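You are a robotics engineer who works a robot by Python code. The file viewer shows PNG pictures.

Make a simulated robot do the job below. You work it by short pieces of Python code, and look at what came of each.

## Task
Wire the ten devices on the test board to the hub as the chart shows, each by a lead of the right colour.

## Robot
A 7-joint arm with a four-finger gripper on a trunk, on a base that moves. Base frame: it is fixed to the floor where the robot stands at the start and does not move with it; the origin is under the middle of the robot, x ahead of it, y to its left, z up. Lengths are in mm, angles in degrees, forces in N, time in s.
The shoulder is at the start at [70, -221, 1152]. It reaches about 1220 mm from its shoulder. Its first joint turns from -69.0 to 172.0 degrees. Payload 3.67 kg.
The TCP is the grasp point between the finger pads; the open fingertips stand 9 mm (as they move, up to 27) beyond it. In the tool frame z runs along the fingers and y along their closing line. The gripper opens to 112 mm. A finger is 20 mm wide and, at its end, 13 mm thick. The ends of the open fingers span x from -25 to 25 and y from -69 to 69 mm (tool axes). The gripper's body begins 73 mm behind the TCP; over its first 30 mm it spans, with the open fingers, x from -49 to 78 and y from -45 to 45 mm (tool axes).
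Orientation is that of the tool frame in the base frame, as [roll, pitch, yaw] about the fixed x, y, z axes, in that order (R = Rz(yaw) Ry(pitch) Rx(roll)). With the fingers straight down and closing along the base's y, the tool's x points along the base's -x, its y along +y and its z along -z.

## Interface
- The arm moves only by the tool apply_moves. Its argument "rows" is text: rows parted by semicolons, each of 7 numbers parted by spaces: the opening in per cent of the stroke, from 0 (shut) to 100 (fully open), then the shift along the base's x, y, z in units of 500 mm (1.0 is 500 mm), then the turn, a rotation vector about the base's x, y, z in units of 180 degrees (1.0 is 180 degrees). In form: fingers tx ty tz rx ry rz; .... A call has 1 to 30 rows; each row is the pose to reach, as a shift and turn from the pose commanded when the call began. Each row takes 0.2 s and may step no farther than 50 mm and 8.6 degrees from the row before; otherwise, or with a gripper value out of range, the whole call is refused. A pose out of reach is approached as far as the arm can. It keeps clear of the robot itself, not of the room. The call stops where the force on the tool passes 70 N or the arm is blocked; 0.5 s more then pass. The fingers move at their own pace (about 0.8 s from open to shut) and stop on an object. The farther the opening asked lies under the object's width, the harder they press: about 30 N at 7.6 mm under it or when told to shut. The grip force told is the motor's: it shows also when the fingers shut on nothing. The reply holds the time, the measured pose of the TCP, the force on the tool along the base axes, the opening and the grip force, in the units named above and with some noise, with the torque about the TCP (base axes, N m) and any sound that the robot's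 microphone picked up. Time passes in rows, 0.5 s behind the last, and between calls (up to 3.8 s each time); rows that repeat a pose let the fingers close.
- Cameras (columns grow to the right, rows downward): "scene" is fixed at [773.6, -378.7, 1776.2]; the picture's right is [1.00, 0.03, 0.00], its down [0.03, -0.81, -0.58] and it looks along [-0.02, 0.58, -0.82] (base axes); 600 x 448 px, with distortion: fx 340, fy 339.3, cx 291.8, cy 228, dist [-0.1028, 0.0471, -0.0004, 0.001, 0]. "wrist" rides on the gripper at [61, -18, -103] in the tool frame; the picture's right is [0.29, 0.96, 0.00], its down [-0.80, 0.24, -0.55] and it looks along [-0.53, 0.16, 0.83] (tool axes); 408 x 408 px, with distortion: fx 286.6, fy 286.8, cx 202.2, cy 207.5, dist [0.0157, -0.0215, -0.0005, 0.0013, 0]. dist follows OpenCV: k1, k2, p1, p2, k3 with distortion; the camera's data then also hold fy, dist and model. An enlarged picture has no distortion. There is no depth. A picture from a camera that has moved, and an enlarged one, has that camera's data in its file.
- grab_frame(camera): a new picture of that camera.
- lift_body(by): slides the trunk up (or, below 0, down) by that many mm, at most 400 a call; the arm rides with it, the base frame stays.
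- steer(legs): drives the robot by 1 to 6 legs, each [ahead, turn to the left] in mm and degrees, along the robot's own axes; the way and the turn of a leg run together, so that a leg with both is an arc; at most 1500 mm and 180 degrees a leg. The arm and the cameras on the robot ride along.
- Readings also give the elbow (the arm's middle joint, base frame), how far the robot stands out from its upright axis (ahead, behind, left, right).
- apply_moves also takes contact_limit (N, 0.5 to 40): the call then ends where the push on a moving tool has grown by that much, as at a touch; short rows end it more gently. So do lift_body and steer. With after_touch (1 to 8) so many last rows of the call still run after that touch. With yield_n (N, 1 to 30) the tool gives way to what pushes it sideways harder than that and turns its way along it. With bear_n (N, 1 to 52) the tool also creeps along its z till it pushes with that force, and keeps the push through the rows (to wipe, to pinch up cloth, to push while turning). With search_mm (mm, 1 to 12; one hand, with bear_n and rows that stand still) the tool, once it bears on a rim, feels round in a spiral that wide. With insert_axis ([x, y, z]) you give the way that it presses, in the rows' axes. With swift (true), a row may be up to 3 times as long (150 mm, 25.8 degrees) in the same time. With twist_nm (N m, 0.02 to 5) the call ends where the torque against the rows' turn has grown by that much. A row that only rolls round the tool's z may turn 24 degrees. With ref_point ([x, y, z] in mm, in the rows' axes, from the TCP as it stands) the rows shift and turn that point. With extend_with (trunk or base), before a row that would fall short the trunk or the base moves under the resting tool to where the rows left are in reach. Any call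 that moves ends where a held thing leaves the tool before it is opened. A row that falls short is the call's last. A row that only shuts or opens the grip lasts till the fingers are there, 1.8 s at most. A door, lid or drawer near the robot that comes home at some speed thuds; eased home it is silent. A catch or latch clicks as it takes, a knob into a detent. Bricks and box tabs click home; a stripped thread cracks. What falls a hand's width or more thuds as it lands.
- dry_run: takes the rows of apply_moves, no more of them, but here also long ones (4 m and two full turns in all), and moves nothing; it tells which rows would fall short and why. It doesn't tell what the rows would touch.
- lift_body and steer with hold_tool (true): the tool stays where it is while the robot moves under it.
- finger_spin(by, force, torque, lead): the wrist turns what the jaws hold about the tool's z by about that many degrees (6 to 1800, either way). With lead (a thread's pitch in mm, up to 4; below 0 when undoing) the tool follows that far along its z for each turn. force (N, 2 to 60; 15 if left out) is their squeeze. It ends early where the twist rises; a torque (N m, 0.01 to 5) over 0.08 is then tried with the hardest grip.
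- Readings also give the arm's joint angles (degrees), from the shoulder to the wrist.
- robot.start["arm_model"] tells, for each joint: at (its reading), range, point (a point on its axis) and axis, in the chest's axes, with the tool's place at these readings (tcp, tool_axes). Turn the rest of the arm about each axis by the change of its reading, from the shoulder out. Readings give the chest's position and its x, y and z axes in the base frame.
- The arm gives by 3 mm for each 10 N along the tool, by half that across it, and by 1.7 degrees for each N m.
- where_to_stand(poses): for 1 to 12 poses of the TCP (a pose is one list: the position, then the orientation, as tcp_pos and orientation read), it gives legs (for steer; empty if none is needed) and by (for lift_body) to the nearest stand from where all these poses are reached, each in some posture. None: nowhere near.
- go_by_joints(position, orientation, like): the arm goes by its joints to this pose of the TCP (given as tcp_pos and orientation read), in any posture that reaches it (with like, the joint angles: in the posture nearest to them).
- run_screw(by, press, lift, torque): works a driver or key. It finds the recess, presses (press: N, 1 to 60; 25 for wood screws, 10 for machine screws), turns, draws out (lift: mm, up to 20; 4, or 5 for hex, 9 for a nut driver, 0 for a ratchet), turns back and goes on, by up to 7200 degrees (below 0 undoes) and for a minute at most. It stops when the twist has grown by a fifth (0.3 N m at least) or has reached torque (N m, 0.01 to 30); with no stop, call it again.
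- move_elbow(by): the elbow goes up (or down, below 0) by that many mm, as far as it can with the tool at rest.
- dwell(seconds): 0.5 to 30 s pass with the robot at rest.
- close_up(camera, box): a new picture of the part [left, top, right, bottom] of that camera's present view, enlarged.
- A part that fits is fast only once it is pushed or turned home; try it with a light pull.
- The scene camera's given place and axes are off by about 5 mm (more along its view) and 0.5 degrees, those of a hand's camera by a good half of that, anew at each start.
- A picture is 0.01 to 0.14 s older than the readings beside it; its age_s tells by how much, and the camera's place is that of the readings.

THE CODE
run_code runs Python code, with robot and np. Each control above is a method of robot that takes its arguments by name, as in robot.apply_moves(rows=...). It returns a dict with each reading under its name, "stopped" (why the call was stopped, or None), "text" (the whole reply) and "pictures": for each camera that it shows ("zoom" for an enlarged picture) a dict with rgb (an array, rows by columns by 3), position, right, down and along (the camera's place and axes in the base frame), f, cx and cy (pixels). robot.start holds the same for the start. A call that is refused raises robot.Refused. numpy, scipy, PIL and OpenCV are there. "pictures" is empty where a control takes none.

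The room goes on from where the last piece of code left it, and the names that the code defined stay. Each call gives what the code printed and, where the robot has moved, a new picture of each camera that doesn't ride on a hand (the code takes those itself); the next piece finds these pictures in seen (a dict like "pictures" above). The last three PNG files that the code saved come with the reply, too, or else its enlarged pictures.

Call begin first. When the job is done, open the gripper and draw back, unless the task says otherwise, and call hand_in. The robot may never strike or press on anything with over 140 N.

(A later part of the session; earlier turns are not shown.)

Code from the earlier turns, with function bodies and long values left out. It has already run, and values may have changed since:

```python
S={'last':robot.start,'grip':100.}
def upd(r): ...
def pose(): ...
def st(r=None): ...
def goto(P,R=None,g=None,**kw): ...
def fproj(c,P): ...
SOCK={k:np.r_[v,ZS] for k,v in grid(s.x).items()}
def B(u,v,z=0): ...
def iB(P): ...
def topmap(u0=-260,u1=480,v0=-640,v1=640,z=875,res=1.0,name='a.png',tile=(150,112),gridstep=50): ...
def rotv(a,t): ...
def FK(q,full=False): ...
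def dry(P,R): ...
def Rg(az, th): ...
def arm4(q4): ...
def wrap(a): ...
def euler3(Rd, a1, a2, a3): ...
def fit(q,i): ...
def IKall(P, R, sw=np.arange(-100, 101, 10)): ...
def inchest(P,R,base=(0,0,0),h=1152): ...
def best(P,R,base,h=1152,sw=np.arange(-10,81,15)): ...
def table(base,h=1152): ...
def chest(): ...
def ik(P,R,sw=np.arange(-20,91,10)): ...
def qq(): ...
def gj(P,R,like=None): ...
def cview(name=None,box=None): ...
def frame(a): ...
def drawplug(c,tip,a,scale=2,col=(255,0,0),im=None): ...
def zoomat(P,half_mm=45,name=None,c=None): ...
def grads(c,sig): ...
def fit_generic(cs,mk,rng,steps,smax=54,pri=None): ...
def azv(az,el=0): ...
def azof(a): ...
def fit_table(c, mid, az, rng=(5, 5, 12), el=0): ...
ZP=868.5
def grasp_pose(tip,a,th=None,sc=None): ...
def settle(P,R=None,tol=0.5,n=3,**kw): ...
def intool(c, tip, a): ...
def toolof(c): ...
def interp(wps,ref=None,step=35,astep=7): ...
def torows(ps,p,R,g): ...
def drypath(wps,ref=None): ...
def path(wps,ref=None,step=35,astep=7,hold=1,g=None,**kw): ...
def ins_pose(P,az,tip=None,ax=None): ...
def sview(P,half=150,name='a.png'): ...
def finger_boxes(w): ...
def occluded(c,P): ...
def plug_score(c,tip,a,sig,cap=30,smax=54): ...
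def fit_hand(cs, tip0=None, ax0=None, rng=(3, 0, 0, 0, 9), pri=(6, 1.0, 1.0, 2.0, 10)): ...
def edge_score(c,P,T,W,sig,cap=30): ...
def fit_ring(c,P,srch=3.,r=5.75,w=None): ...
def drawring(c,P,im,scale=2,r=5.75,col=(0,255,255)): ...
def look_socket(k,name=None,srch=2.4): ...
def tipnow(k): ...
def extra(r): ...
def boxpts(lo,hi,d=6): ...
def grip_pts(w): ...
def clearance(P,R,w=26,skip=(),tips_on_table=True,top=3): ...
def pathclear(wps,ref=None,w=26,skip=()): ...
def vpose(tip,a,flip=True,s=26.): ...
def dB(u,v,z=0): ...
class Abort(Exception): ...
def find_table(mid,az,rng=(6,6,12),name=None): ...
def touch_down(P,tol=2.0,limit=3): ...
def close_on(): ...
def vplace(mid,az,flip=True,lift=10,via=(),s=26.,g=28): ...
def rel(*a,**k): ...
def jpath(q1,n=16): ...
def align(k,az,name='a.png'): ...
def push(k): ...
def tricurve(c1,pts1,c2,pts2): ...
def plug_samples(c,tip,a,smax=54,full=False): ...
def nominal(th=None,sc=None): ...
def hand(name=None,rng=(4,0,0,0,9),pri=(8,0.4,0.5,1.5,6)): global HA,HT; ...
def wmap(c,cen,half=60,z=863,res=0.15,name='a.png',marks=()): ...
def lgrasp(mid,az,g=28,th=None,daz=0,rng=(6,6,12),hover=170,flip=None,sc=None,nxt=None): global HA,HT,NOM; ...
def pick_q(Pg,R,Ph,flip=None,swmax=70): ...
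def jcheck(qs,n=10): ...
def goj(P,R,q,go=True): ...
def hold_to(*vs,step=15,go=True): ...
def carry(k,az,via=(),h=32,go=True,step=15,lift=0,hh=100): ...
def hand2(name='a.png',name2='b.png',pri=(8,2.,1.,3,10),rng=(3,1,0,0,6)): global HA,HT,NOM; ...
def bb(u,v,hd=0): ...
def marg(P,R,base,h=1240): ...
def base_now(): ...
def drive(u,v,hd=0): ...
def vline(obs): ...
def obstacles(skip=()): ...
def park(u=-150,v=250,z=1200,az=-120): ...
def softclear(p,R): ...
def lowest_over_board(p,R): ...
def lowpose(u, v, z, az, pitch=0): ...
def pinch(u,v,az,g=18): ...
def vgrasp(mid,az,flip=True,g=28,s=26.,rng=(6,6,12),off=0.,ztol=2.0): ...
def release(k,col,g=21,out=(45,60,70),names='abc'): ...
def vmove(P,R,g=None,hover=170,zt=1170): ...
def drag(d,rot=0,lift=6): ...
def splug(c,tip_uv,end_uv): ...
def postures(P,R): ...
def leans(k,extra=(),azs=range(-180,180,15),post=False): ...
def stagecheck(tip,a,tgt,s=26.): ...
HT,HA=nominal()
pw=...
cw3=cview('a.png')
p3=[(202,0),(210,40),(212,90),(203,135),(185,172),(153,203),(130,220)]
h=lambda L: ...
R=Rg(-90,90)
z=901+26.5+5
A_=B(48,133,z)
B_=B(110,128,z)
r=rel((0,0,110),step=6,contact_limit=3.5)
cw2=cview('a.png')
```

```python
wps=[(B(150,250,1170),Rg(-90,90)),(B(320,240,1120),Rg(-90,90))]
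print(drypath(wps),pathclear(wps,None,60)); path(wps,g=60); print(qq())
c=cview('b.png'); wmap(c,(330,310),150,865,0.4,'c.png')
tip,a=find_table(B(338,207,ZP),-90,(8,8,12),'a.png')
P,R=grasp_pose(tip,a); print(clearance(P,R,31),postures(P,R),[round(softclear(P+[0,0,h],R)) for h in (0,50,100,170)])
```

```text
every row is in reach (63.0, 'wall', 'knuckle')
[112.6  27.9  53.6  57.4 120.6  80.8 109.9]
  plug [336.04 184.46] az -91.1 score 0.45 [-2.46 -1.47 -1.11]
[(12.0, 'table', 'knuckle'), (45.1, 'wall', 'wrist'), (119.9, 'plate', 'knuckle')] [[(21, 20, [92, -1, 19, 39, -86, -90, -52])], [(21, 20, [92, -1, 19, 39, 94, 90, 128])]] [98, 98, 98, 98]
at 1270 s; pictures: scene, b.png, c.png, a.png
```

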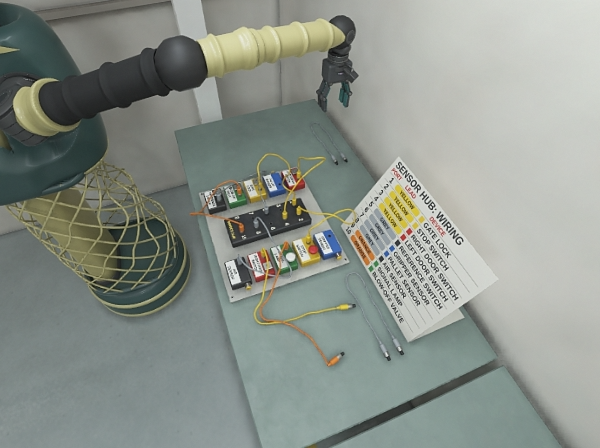

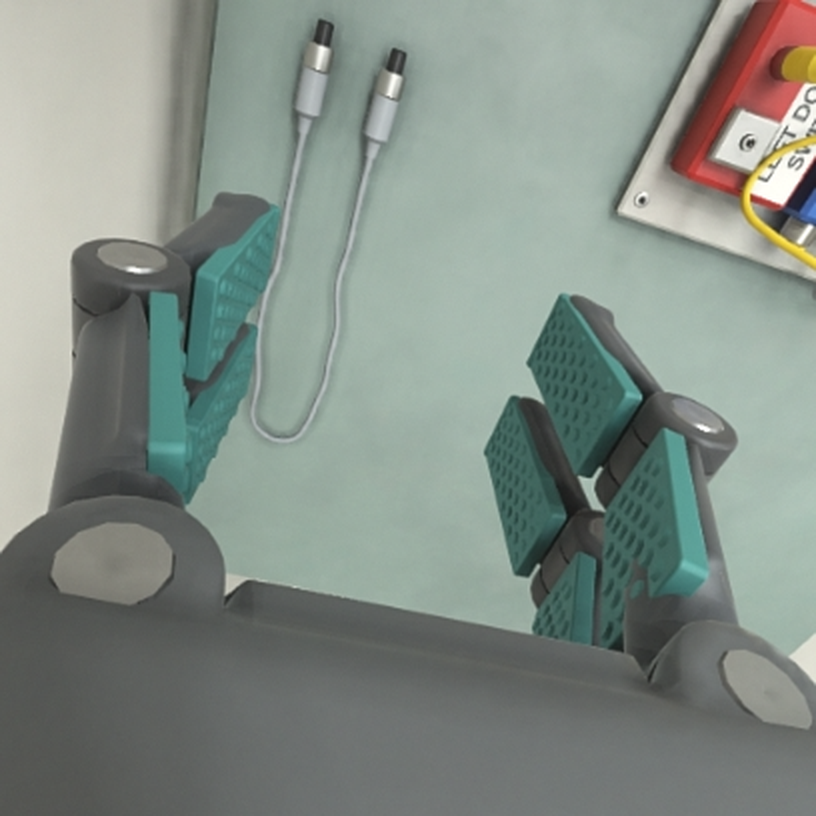

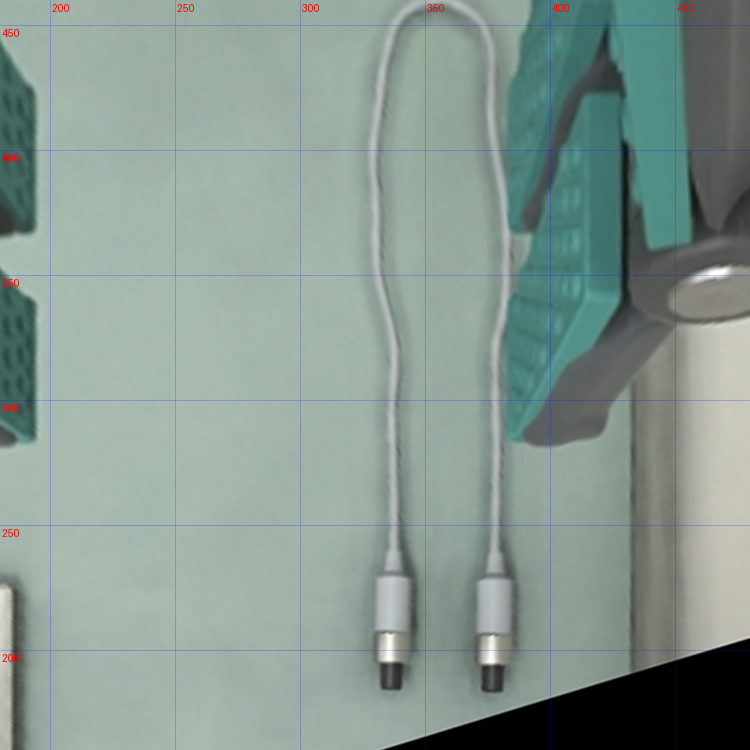

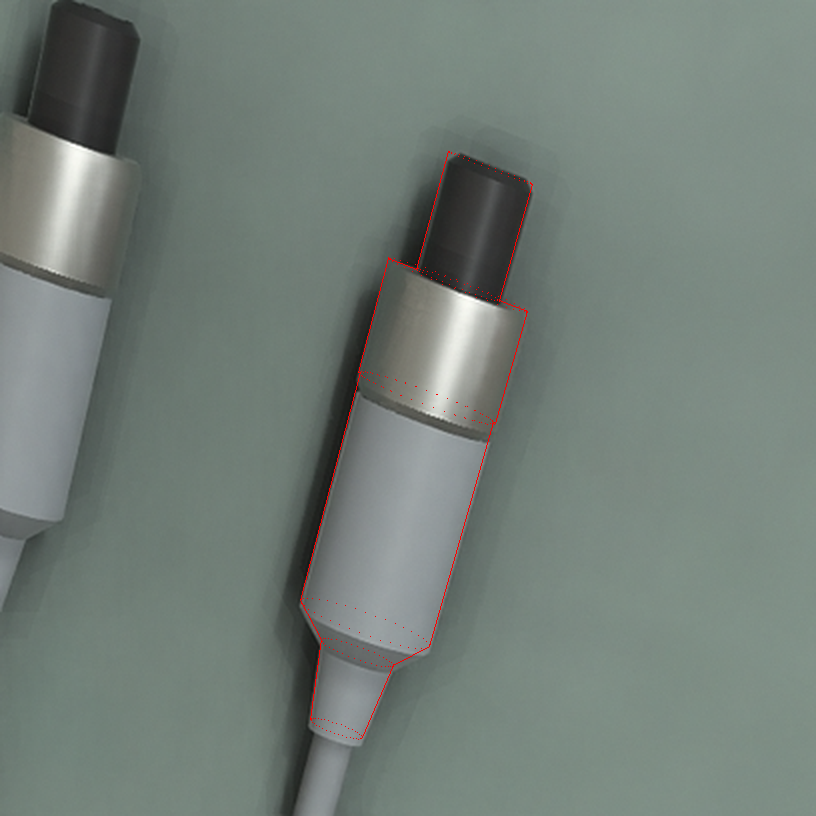

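```python
wps=[(B(290,245,1060),R),(P+[0,0,80],R)]
d=drypath(wps+[(P,R)]); print(d,pathclear(wps,None,35))
assert 'every' in d
path(wps,g=28,step=25); print(qq(),iB(np.array(S['last']['elbow'])))
lgrasp(tip-a*25,azof(a),g=26); st(); print(qq())
```

```text
every row is in reach (45.1, 'wall', 'wrist')
[ 98.9   1.5  24.3  45.5  89.7  94.  126.9] [ -63.46  320.37 1287.8 ]
  clear [(12.0, 'table', 'knuckle'), (45.1, 'wall', 'wrist'), (120.9, 'plate', 'knuckle')]
  plug [335.91 184.47] az -91.0 score 0.53 [-0.   -0.19  0.13]
  touch [ 0.18  0.89 -0.51] True
  grip 15.3 30.2
  in hand [-6.09  0.03 53.78] pitch 21.8 yaw -0.6 score 0.38 [-1.62  0.34  0.08  0.58 -0.2 ]
t 1282.9 p [895.9, 635.9, 918.3] o [-179.7, -68.3, -69.0] F [-0.3, 1.5, -0.2] T [-0.02, -0.03, -0.01] w 15.3 gf 30.2 stop None
[ 93.7   1.   24.5  41.4  88.6  92.9 128. ]
at 1283 s; pictures: scene, a.png, b.png
```

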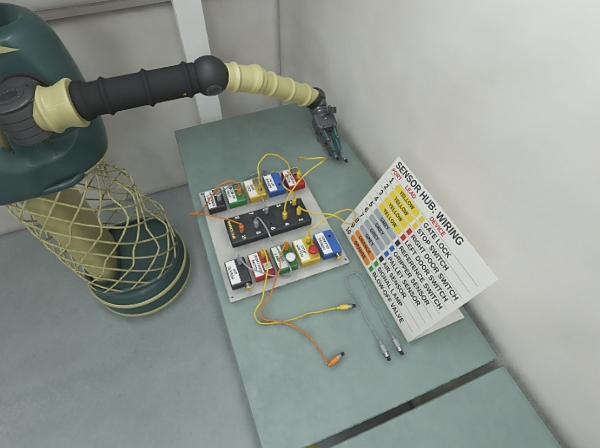

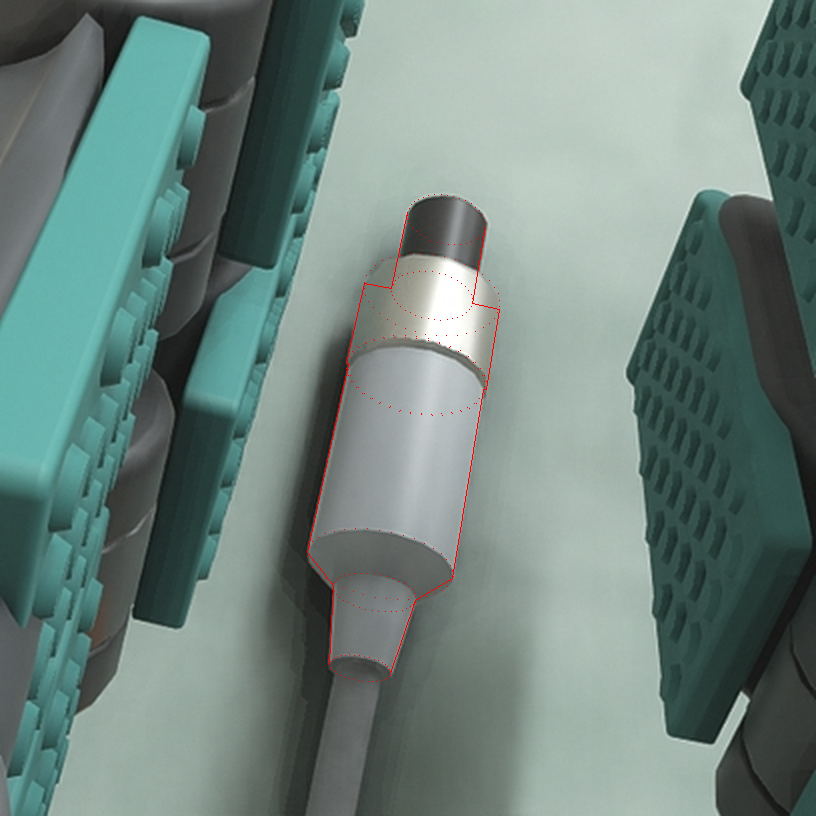

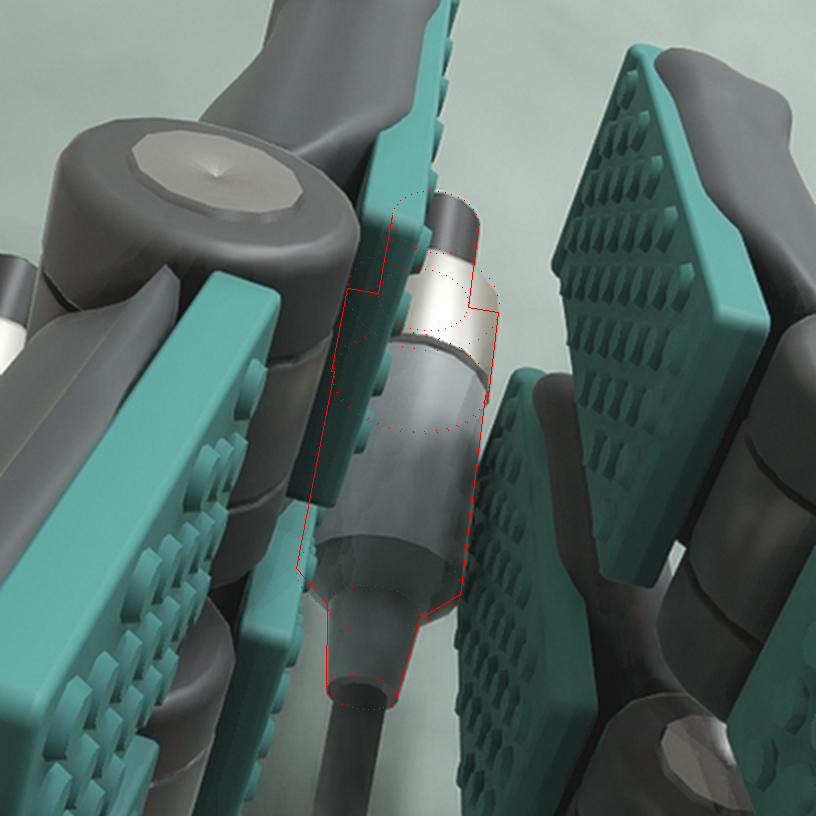

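```python
W=[lowpose(320,220,980,-88,10),lowpose(170,370,1150,-75,40),lowpose(60,430,1290,-70,45)]
hold_to(*W,go=False); hold_to(*W,(50,330,1120,-90),(60,200,1060,-90),(55,135,1040,-90),(84,132,900,-90),go=False)
hold_to(*W,step=14); topmap(-130,440,50,620,868,0.8,'top.png')
```

```text
every row is in reach (52.7, 'wall', 'wrist')
   every row is in reach (18.8, 'dev', 'tip')
   every row is in reach (52.7, 'wall', 'wrist')
  q [142.1  22.7  55.8  98.2 117.3  92.1 126.7] F [0.1, 0.5, -0.5]
at 1295 s; pictures: scene, top.png
```

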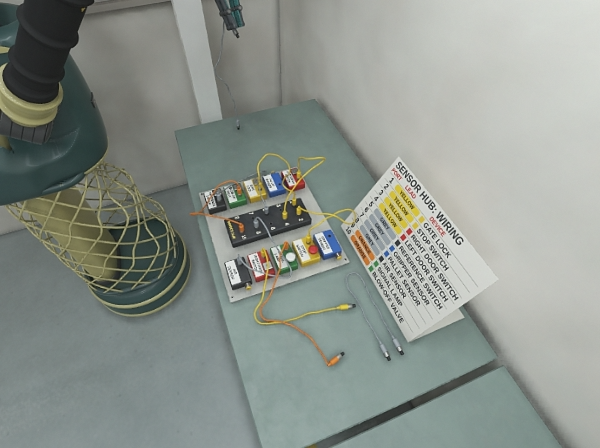

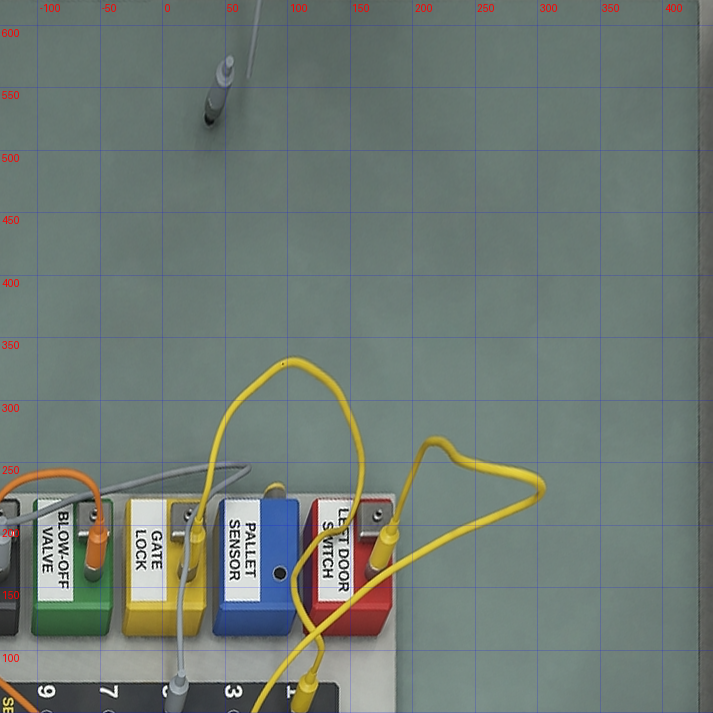

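```python
upd(robot.dwell(seconds=3)); p,R=pose(); boot=p+R@(HT-HA*55); print(iB(boot))
s=sview(B(45,470,1080),300,'a.png'); s2=sview(B(45,490,890),70,'b.png')
for z in (861,880,900): print(z,fproj(s2,np.r_[boot[:2],z]))
```

```text
[  47.17  465.92 1328.06]
861 [[320.51 279.53]]
880 [[317.5 258.2]]
900 [[314.26 235.23]]
at 1298 s; pictures: scene, a.png, b.png
```

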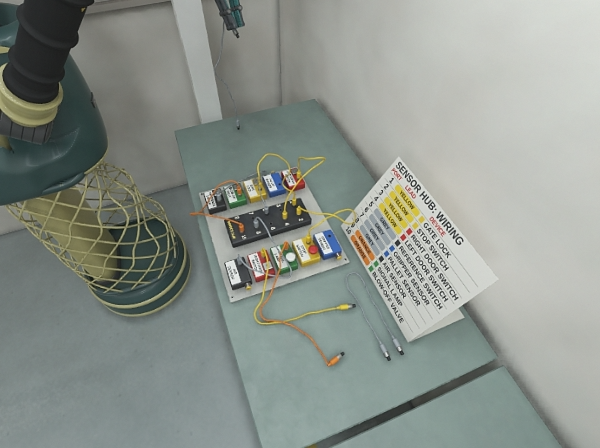

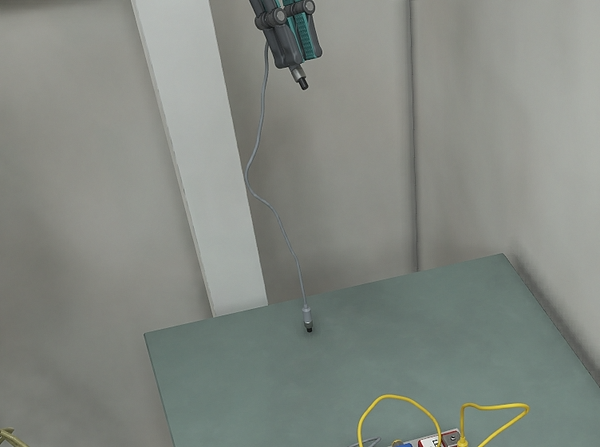

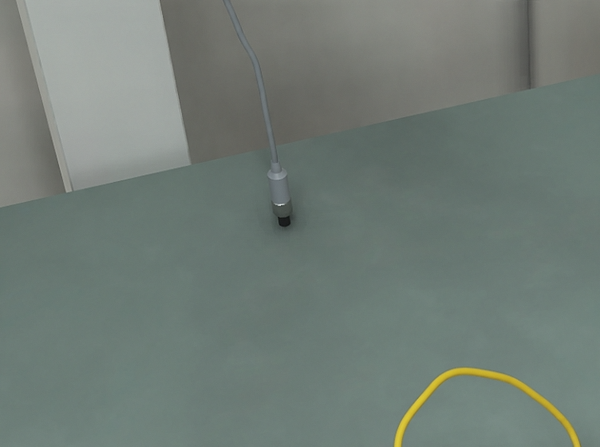

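```python
hold_to(lowpose(160,380,1305,-70,45),step=8); upd(robot.dwell(seconds=2))
hold_to(lowpose(130,385,1275,-70,45),lowpose(40,400,1200,-75,55),(10,380,1110,-90),step=8)
topmap(-130,440,50,620,868,0.8,'top.png')
```

```text
every row is in reach (192.5, 'post', 'wrist')
  q [137.5  21.7  53.7  84.1 113.7  93.4 115.3] F [-0.2, 0.0, -0.6]
   every row is in reach (230.8, 'post', 'wrist')
  q [129.9  52.7  54.4 113.2 126.1  63.7 135.7] F [0.0, 0.6, -0.3]
at 1313 s; pictures: scene, top.png
```

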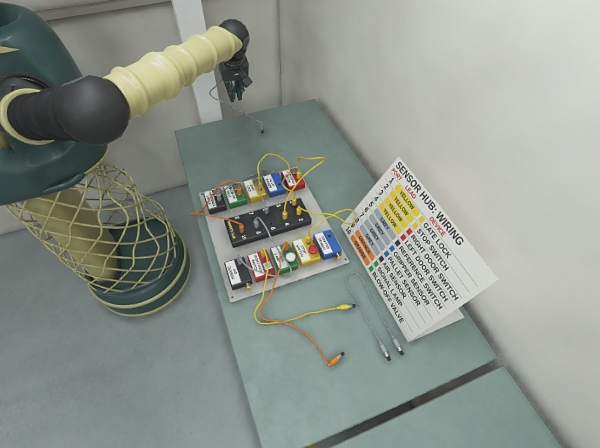

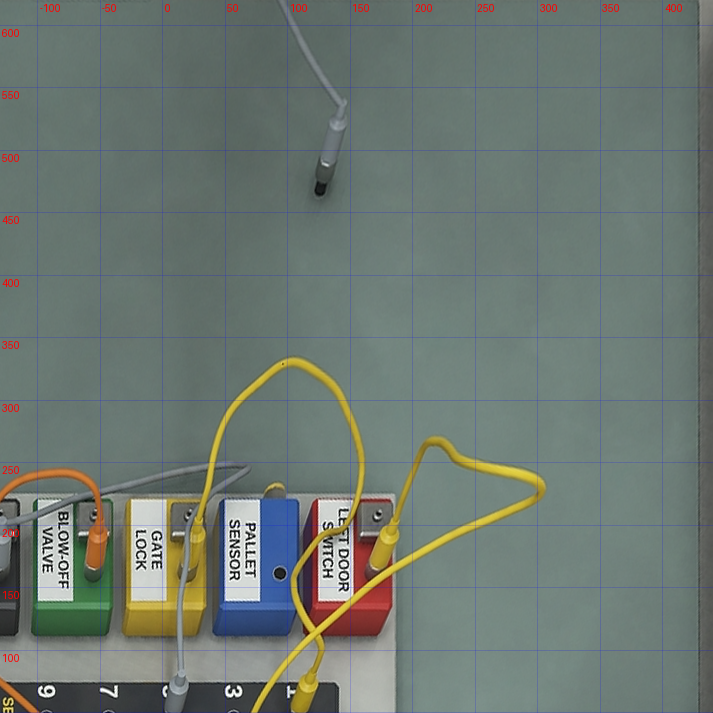

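```python
hold_to((20,280,1060,-90),(52,190,1035,-90),(56,138,1020,-90),step=10)
cview('b.png'); sview(B(80,250,950),260,'a.png')
print(clearance(*ins_pose(B(58,134,912),-90,HT,HA),15,top=4))
```

```text
every row is in reach (89.2, 'plugtop gate', 'tip')
  q [124.8  66.9  49.2  99.2 122.3  71.9 110.9] F [-0.7, -0.5, 0.1]
[(18.3, 'plug gate', 'tip'), (21.7, 'plugtop gate', 'tip'), (29.2, 'dev', 'tip'), (41.2, 'key', 'tip')]
at 1320 s; pictures: scene, b.png, a.png
```

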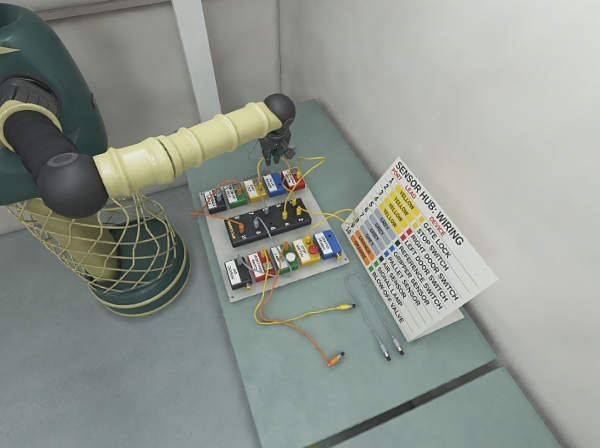

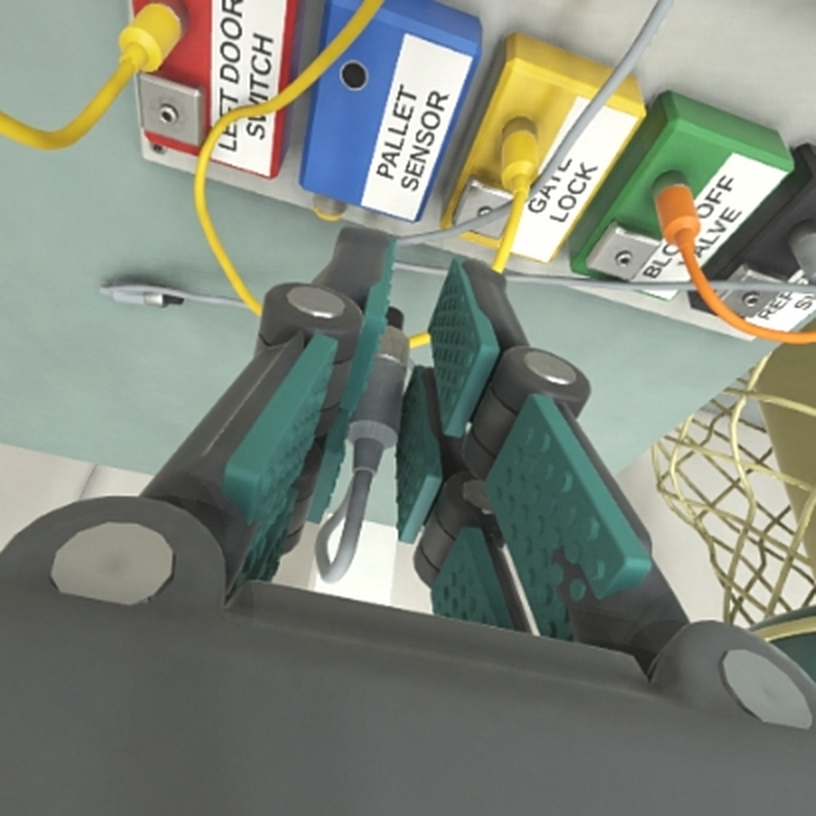

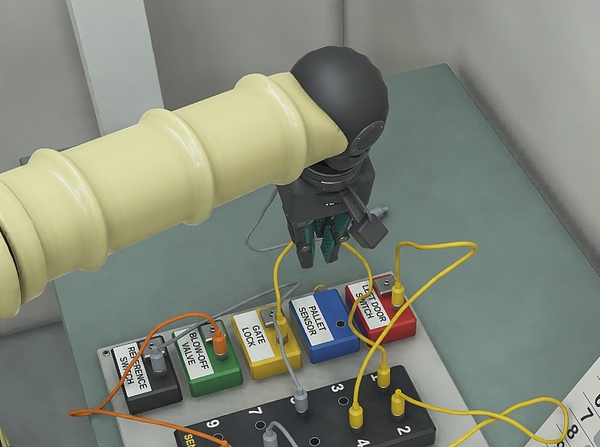

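```python
hand()
P,R=ins_pose(B(58,134,916),-90,HT,HA); r=goto(P,R,step=5,contact_limit=4); print(r['stopped'],iB(tipnow('pallet')+SOCK['pallet']))
assert not r['stopped']
P,R=ins_pose(SOCK['pallet']+[0,0,14],-90,HT,HA); r=goto(P,R,step=4,contact_limit=4); print(r['stopped'],tipnow('pallet'))
Q,s,v,tp,a_,c=look_socket('pallet','a.png'); print((Q-SOCK['pallet'])[:2],s,v,tp-Q); cview('b.png')
```

```text
in hand [-5.87  0.1  53.58] pitch 22.2 yaw -0.4 score 0.42 [-1.72  0.36  0.06  0.42  0.21]
None [ 59.14 133.68 916.85]
None [-0.45  1.04 13.95]
[-0.96 -0.  ] 0.6862715096534481 0.5166666666666667 [ 0.2   0.3  14.94]
at 1326 s; pictures: scene, a.png, b.png
```

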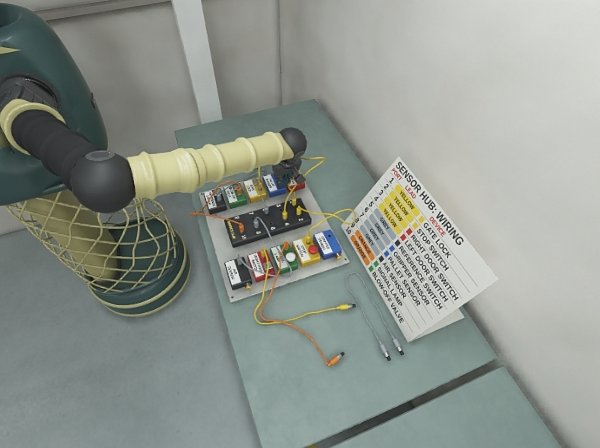

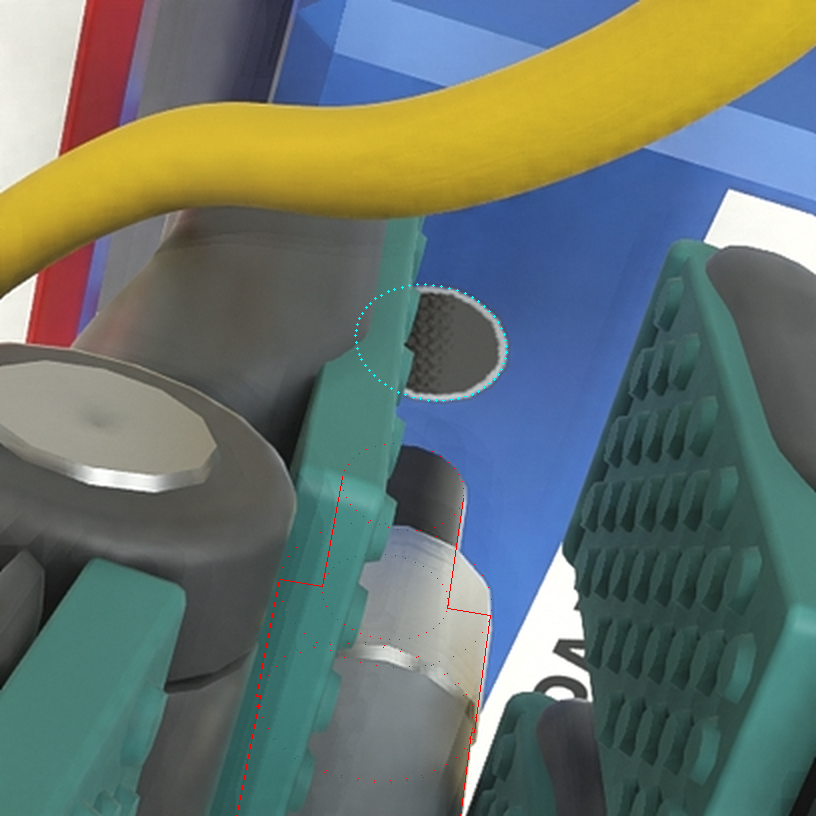

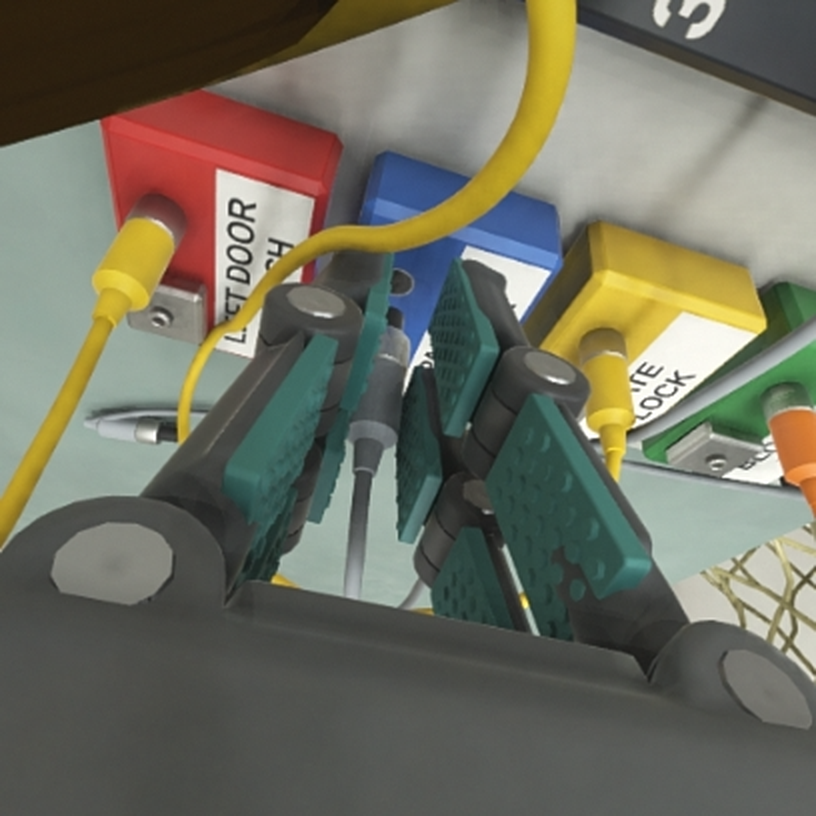

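```python
def fine(k,name='a.png'):
    for h in (8,6,6,6):
        Q,s,v,tip,a,c=look_socket(k,name); off=tip-Q; print('  ring',(Q-SOCK[k])[:2],'s %.2f vis %.2f'%(s,v),'tip',off)
        if s<0.3: raise Abort('ring not seen')
        if off[2]<8 and np.linalg.norm(off[:2])<0.7: return
        rel(Q+[0,0,h]-tip,step=4,hold=2)
    Q,s,v,tip,a,c=look_socket(k,name); print('  ring',(Q-SOCK[k])[:2],'s %.2f vis %.2f'%(s,v),'tip',tip-Q)
fine('pallet'); push('pallet'); cview('b.png'); sview(B(90,100,980),150,'c.png')
```

```text
ring [-0.96 -0.  ] s 0.68 vis 0.52 tip [ 0.2   0.3  14.94]
  ring [-1.03  1.01] s 0.60 vis 0.48 tip [-0.16  0.43  7.83]
  first contact [-0.58  0.85 -5.59] [-0.9, -1.2, 1.5]
   push [-0.59  0.72 -5.75] [1.5, 0.18, 4.88]
   push [-1.53  0.33 -6.12] [1.15, 0.93, 8.67]
   push [-0.94  0.06 -7.72] [1.5, -0.82, 10.08]
   ['heard: snap']
   push [ -0.62  -1.01 -12.51] [0.56, -1.72, 8.97]
   push [ -0.3   -0.92 -12.12] [0.12, -2.51, 12.7]
   push [ -0.48  -0.86 -12.02] [-2.73, -2.92, 16.77]
  pull [0.15, 0.86, -4.39] rise 0.1
at 1341 s; pictures: scene, a.png, b.png, c.png
```

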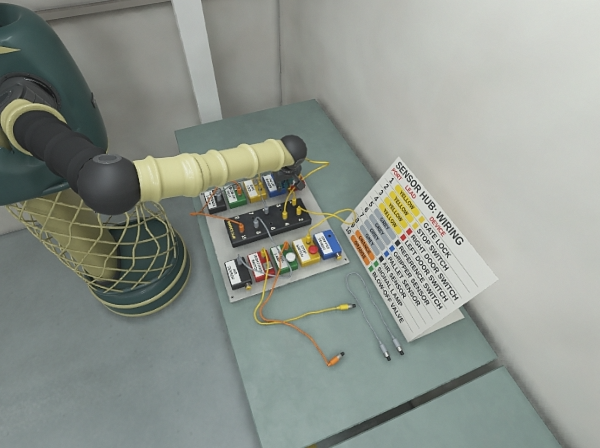

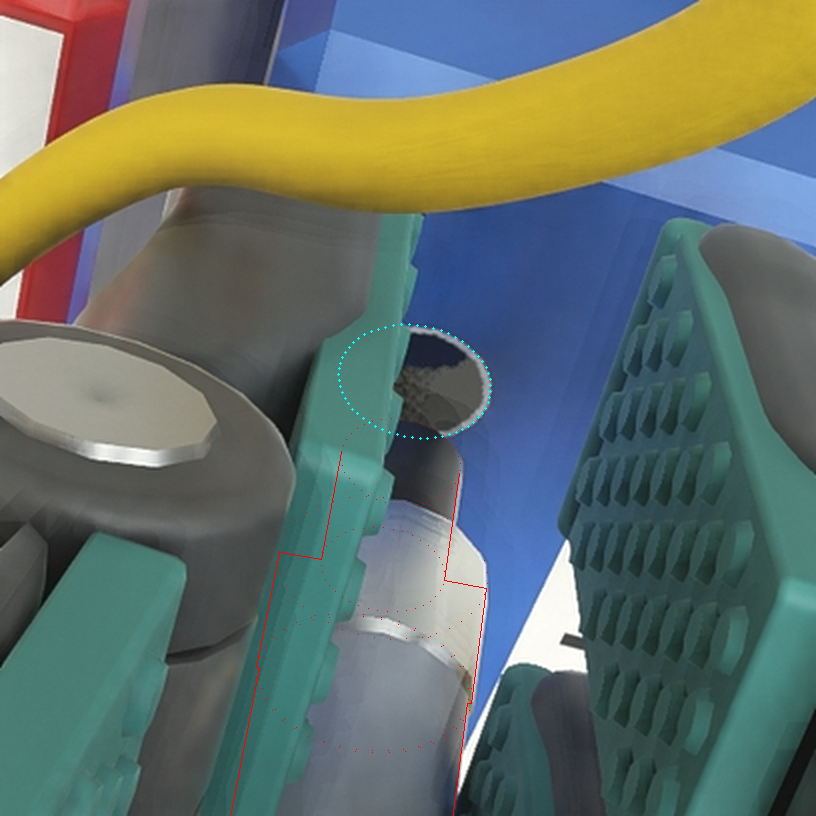

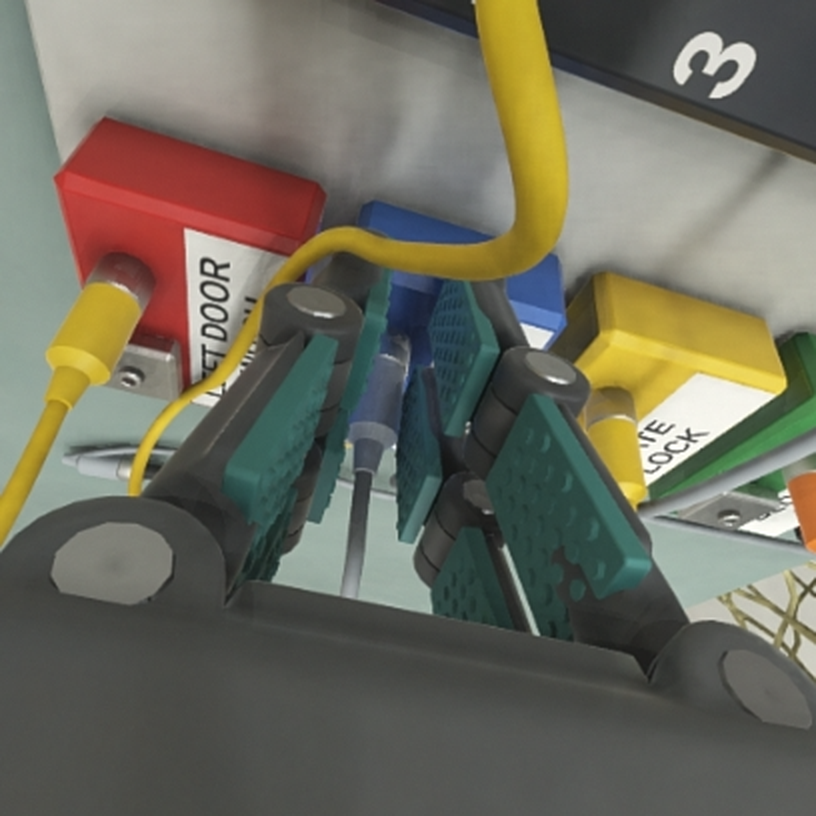

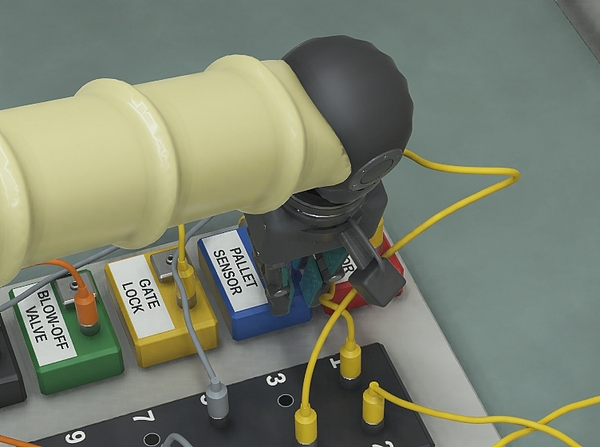

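```python
release('pallet','grey',out=(45,50),names='ab'); r=rel((0,0,110),step=6,contact_limit=3.5); print(r['stopped'])
p,R=pose(); wps=[(np.r_[p[:2],1170],R),(B(150,330,1150),Rg(-90,90))]
print(drypath(wps),pathclear(wps,None,35)); path(wps,g=80); print(qq())
cview('b.png'); topmap(-230,440,-50,620,868,0.9,'top.png')
```

```text
out [-0.5, 0.0, 0.5] ['1', '10', '2', '4', '5', '8', 'air', 'blow', 'gate', 'lamp', 'left', 'pallet', 'ref', 'right', 'stop']
None
every row is in reach (173.1, 'plugtop 1', 'tip')
[126.2  35.8  50.8  92.1 119.5  75.2 131.5]
at 1354 s; pictures: scene, a.png, b.png, top.png
```

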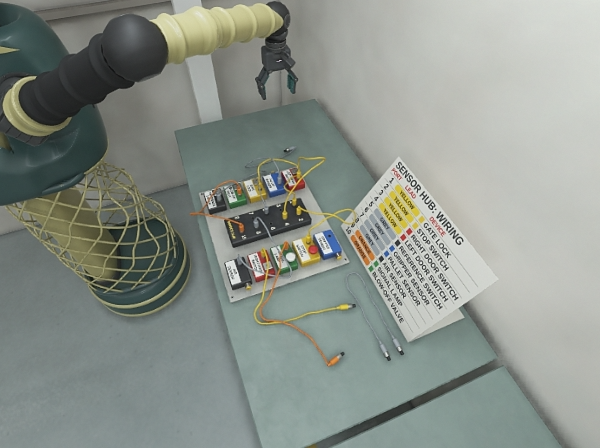

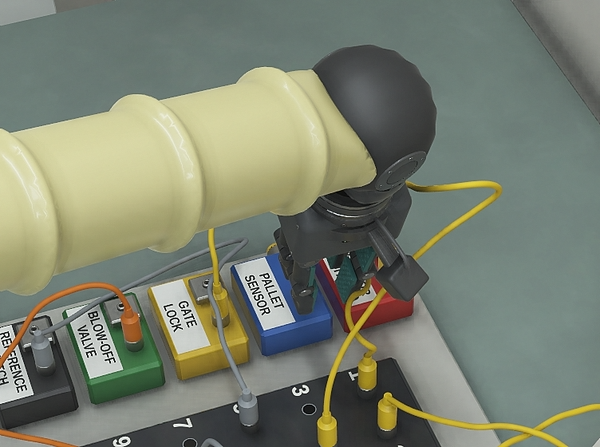

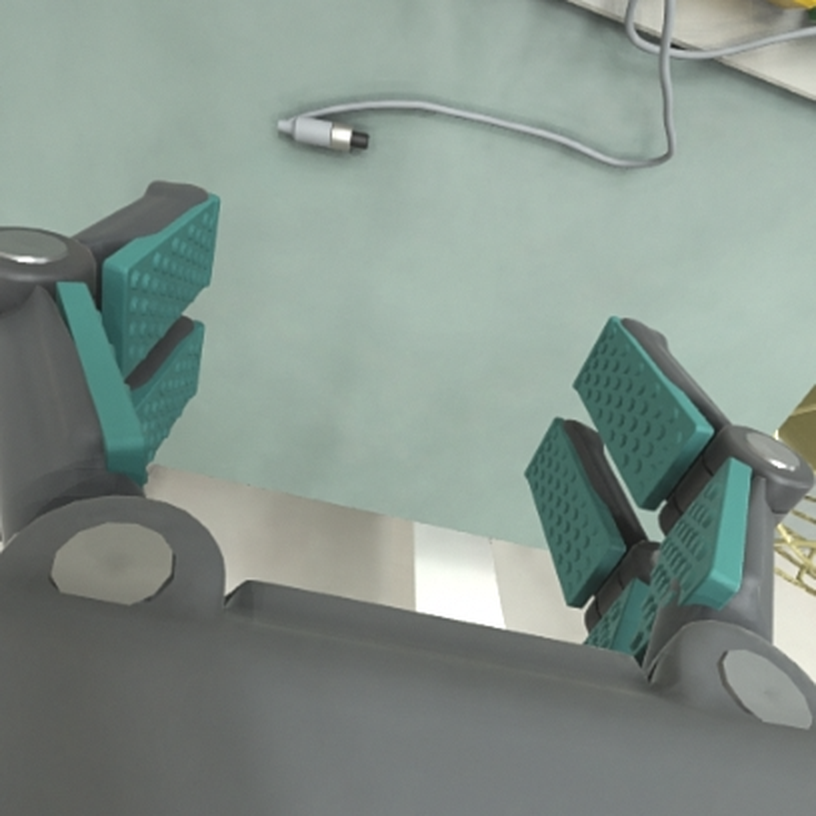

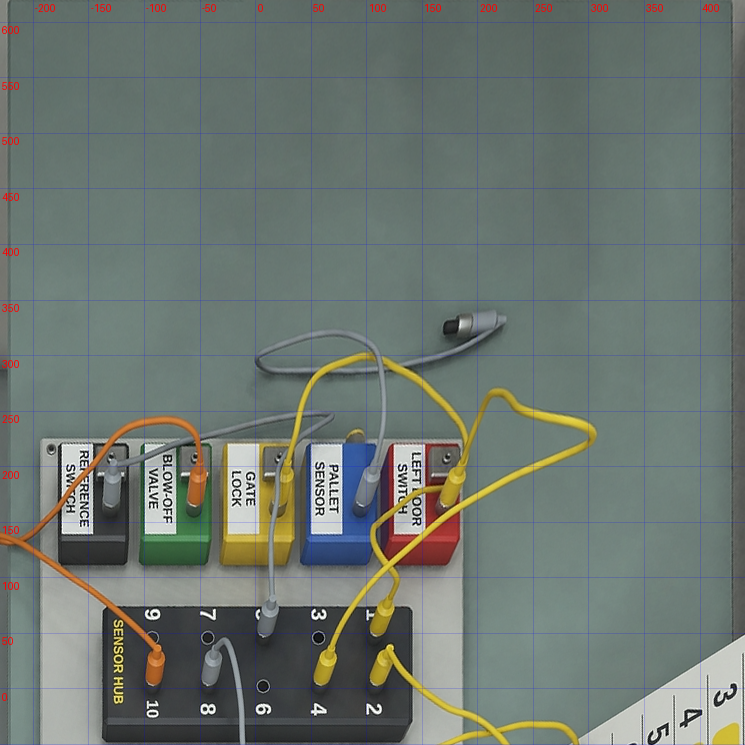

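```python
wps=[(B(190,335,1010),Rg(-160,90))]; print(drypath(wps),pathclear(wps,None,35)); path(wps,g=60); print(qq())
tip,a=find_table(B(194,329,ZP),-171,(8,8,14),'b.png'); c=zoomat(tip-a*20,70); wmap(c,(185,320),60,864,0.15,'a.png')
s=sview(tip-a*20,50,'c.png')
```

```text
every row is in reach (128.4, 'key', 'tip')
[130.8   6.7   9.8  87.5 163.1  45.1 172.6]
  plug [168.94 326.32] az -172.6 score 0.45 [ 0.18 -0.59 -1.57]
at 1357 s; pictures: scene, b.png, a.png, c.png
```

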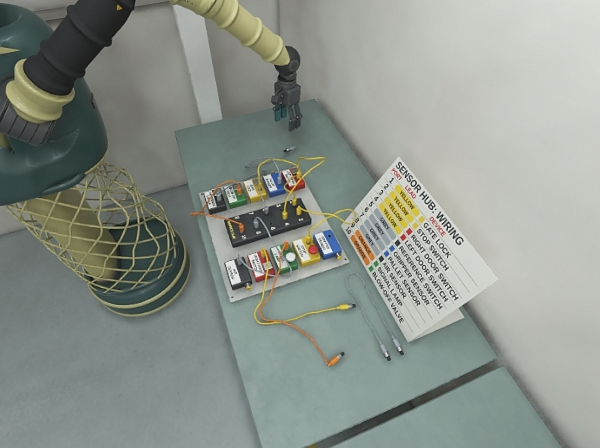

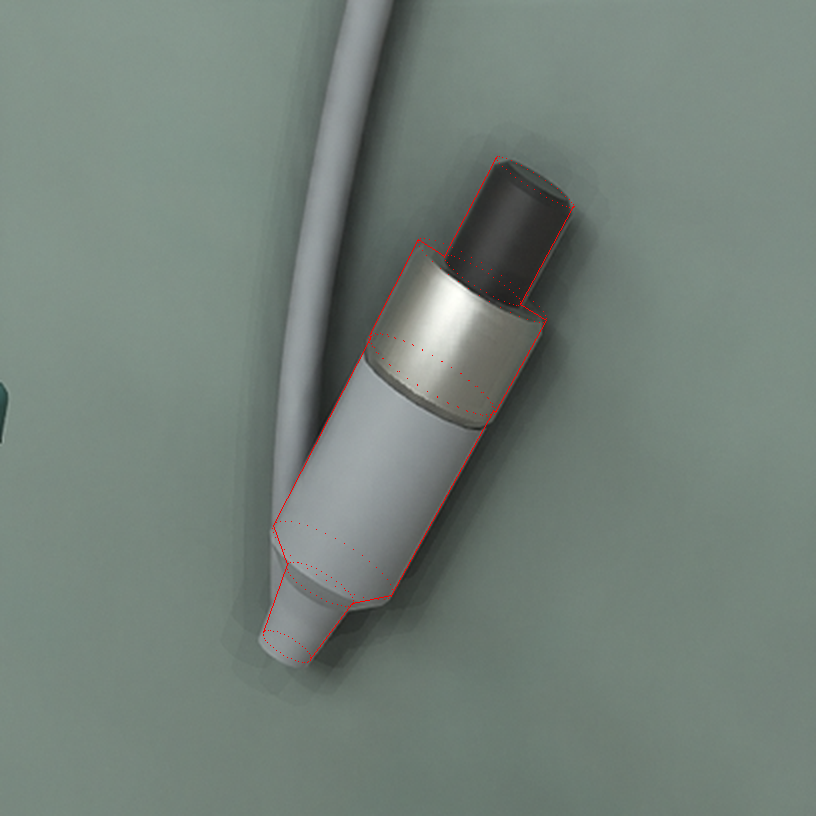

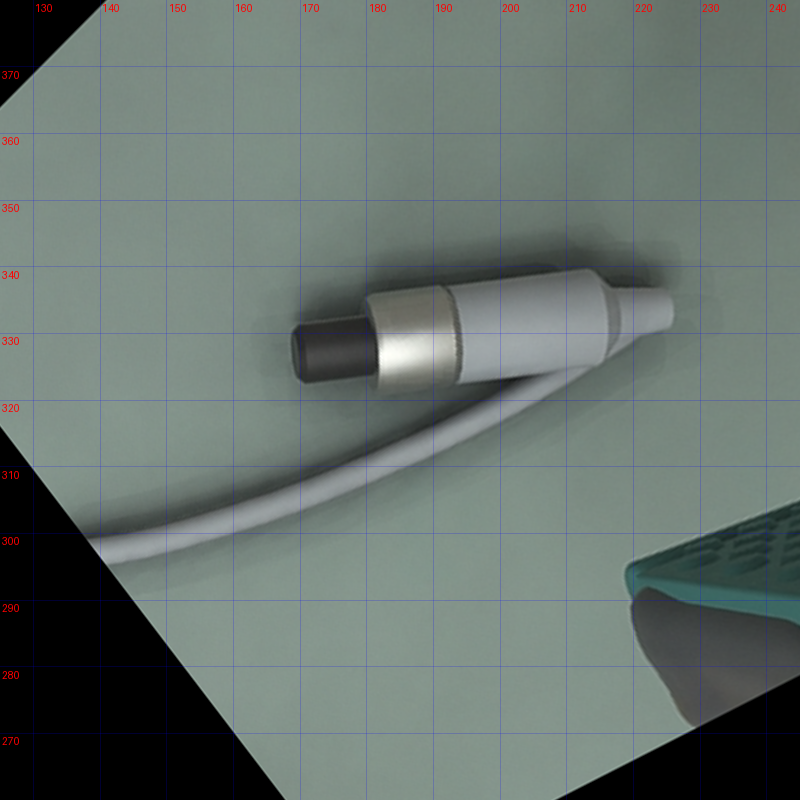

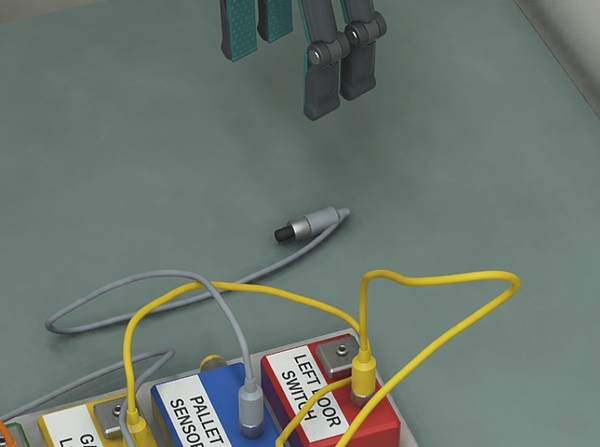

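```python
tipD,aD=tip.copy(),a.copy()
P,R=vpose(tipD,aD,True,-2.); P2,R2=vpose(B(170,380,ZP)+azv(0)*25,azv(0),True,-2.)
print(postures(P,R),postures(P2,R2),clearance(P,R,25))
p,R0=pose(); path([(B(170,380,1150),Rg(-120,90))],g=30); print(qq())
q,m,sw=pick_q(P,R,B(170,380,1150),flip=False); print(q,m,sw); goj(B(170,380,1150),R,q); print(qq())
mids=[vpose(B(u,v,ZP+10)+azv(az)*25,azv(az),True,-2.) for u,v,az in ((205,350,135),(200,375,70),(185,382,20))]
print(drypath([(P+[0,0,45],R),(P,R)]+mids+[(P2,R2)]))
```

```text
[[(32, 80, [90, 41, 77, 90, -90, -76, -140])], [(53, 60, [105, 36, 52, 90, 104, 62, 38])]] [[(52, 60, [103, 30, 54, 84, -74, -63, 46])], [(39, 70, [96, 33, 65, 84, 98, 70, -132])]] [(34.5, 'table', 'knuckle'), (72.0, 'plate', 'knuckle'), (88.7, 'dev', 'prox')]
[138.6  13.5  22.7  88.5 150.6  58.5 145. ]
[ 122.93   31.83   55.12   88.82  -61.34  -76.37 -143.12] 30.620304962971375 60
  joint path: clear (98.3, 'wall', 'tip') low over board 2000, trunk 787 (10, 10) [ 123.   32.   55.   89.  -61.  -76. -143.]
[ 124.4   30.7   52.6   88.5  -59.4  -74.9 -144.1]
every row is in reach
at 1370 s; pictures: scene
```

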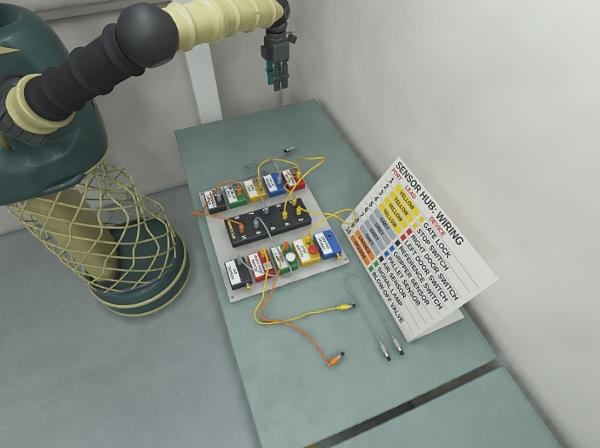

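```python
path([(np.r_[P[:2],1030],R),(P+[0,0,45],R)],g=30,step=25,hold=2)
tipD,aD=find_table(tipD-aD*25,azof(aD),(6,6,12),'a.png'); P,R=vpose(tipD,aD,True,-2.)
rel(g=21,hold=2); settle(P+[0,0,20],R,tol=1,n=2); settle(P+[0,0,15],R,tol=.8,n=2,step=4)
touch_down(P,6.); rel((0,0,1.2),hold=2); print(pose()[0]-P); zoomat(tipD-aD*20,40,'b.png'); sview(tipD-aD*15,45,'c.png')
```

```text
plug [170.08 325.48] az -172.8 score 0.55 [-1.02  1.08 -0.22]
  touch [-0.22 -1.21  3.3 ] True
[-0.92 -0.81  4.6 ]
at 1379 s; pictures: scene, a.png, b.png, c.png
```

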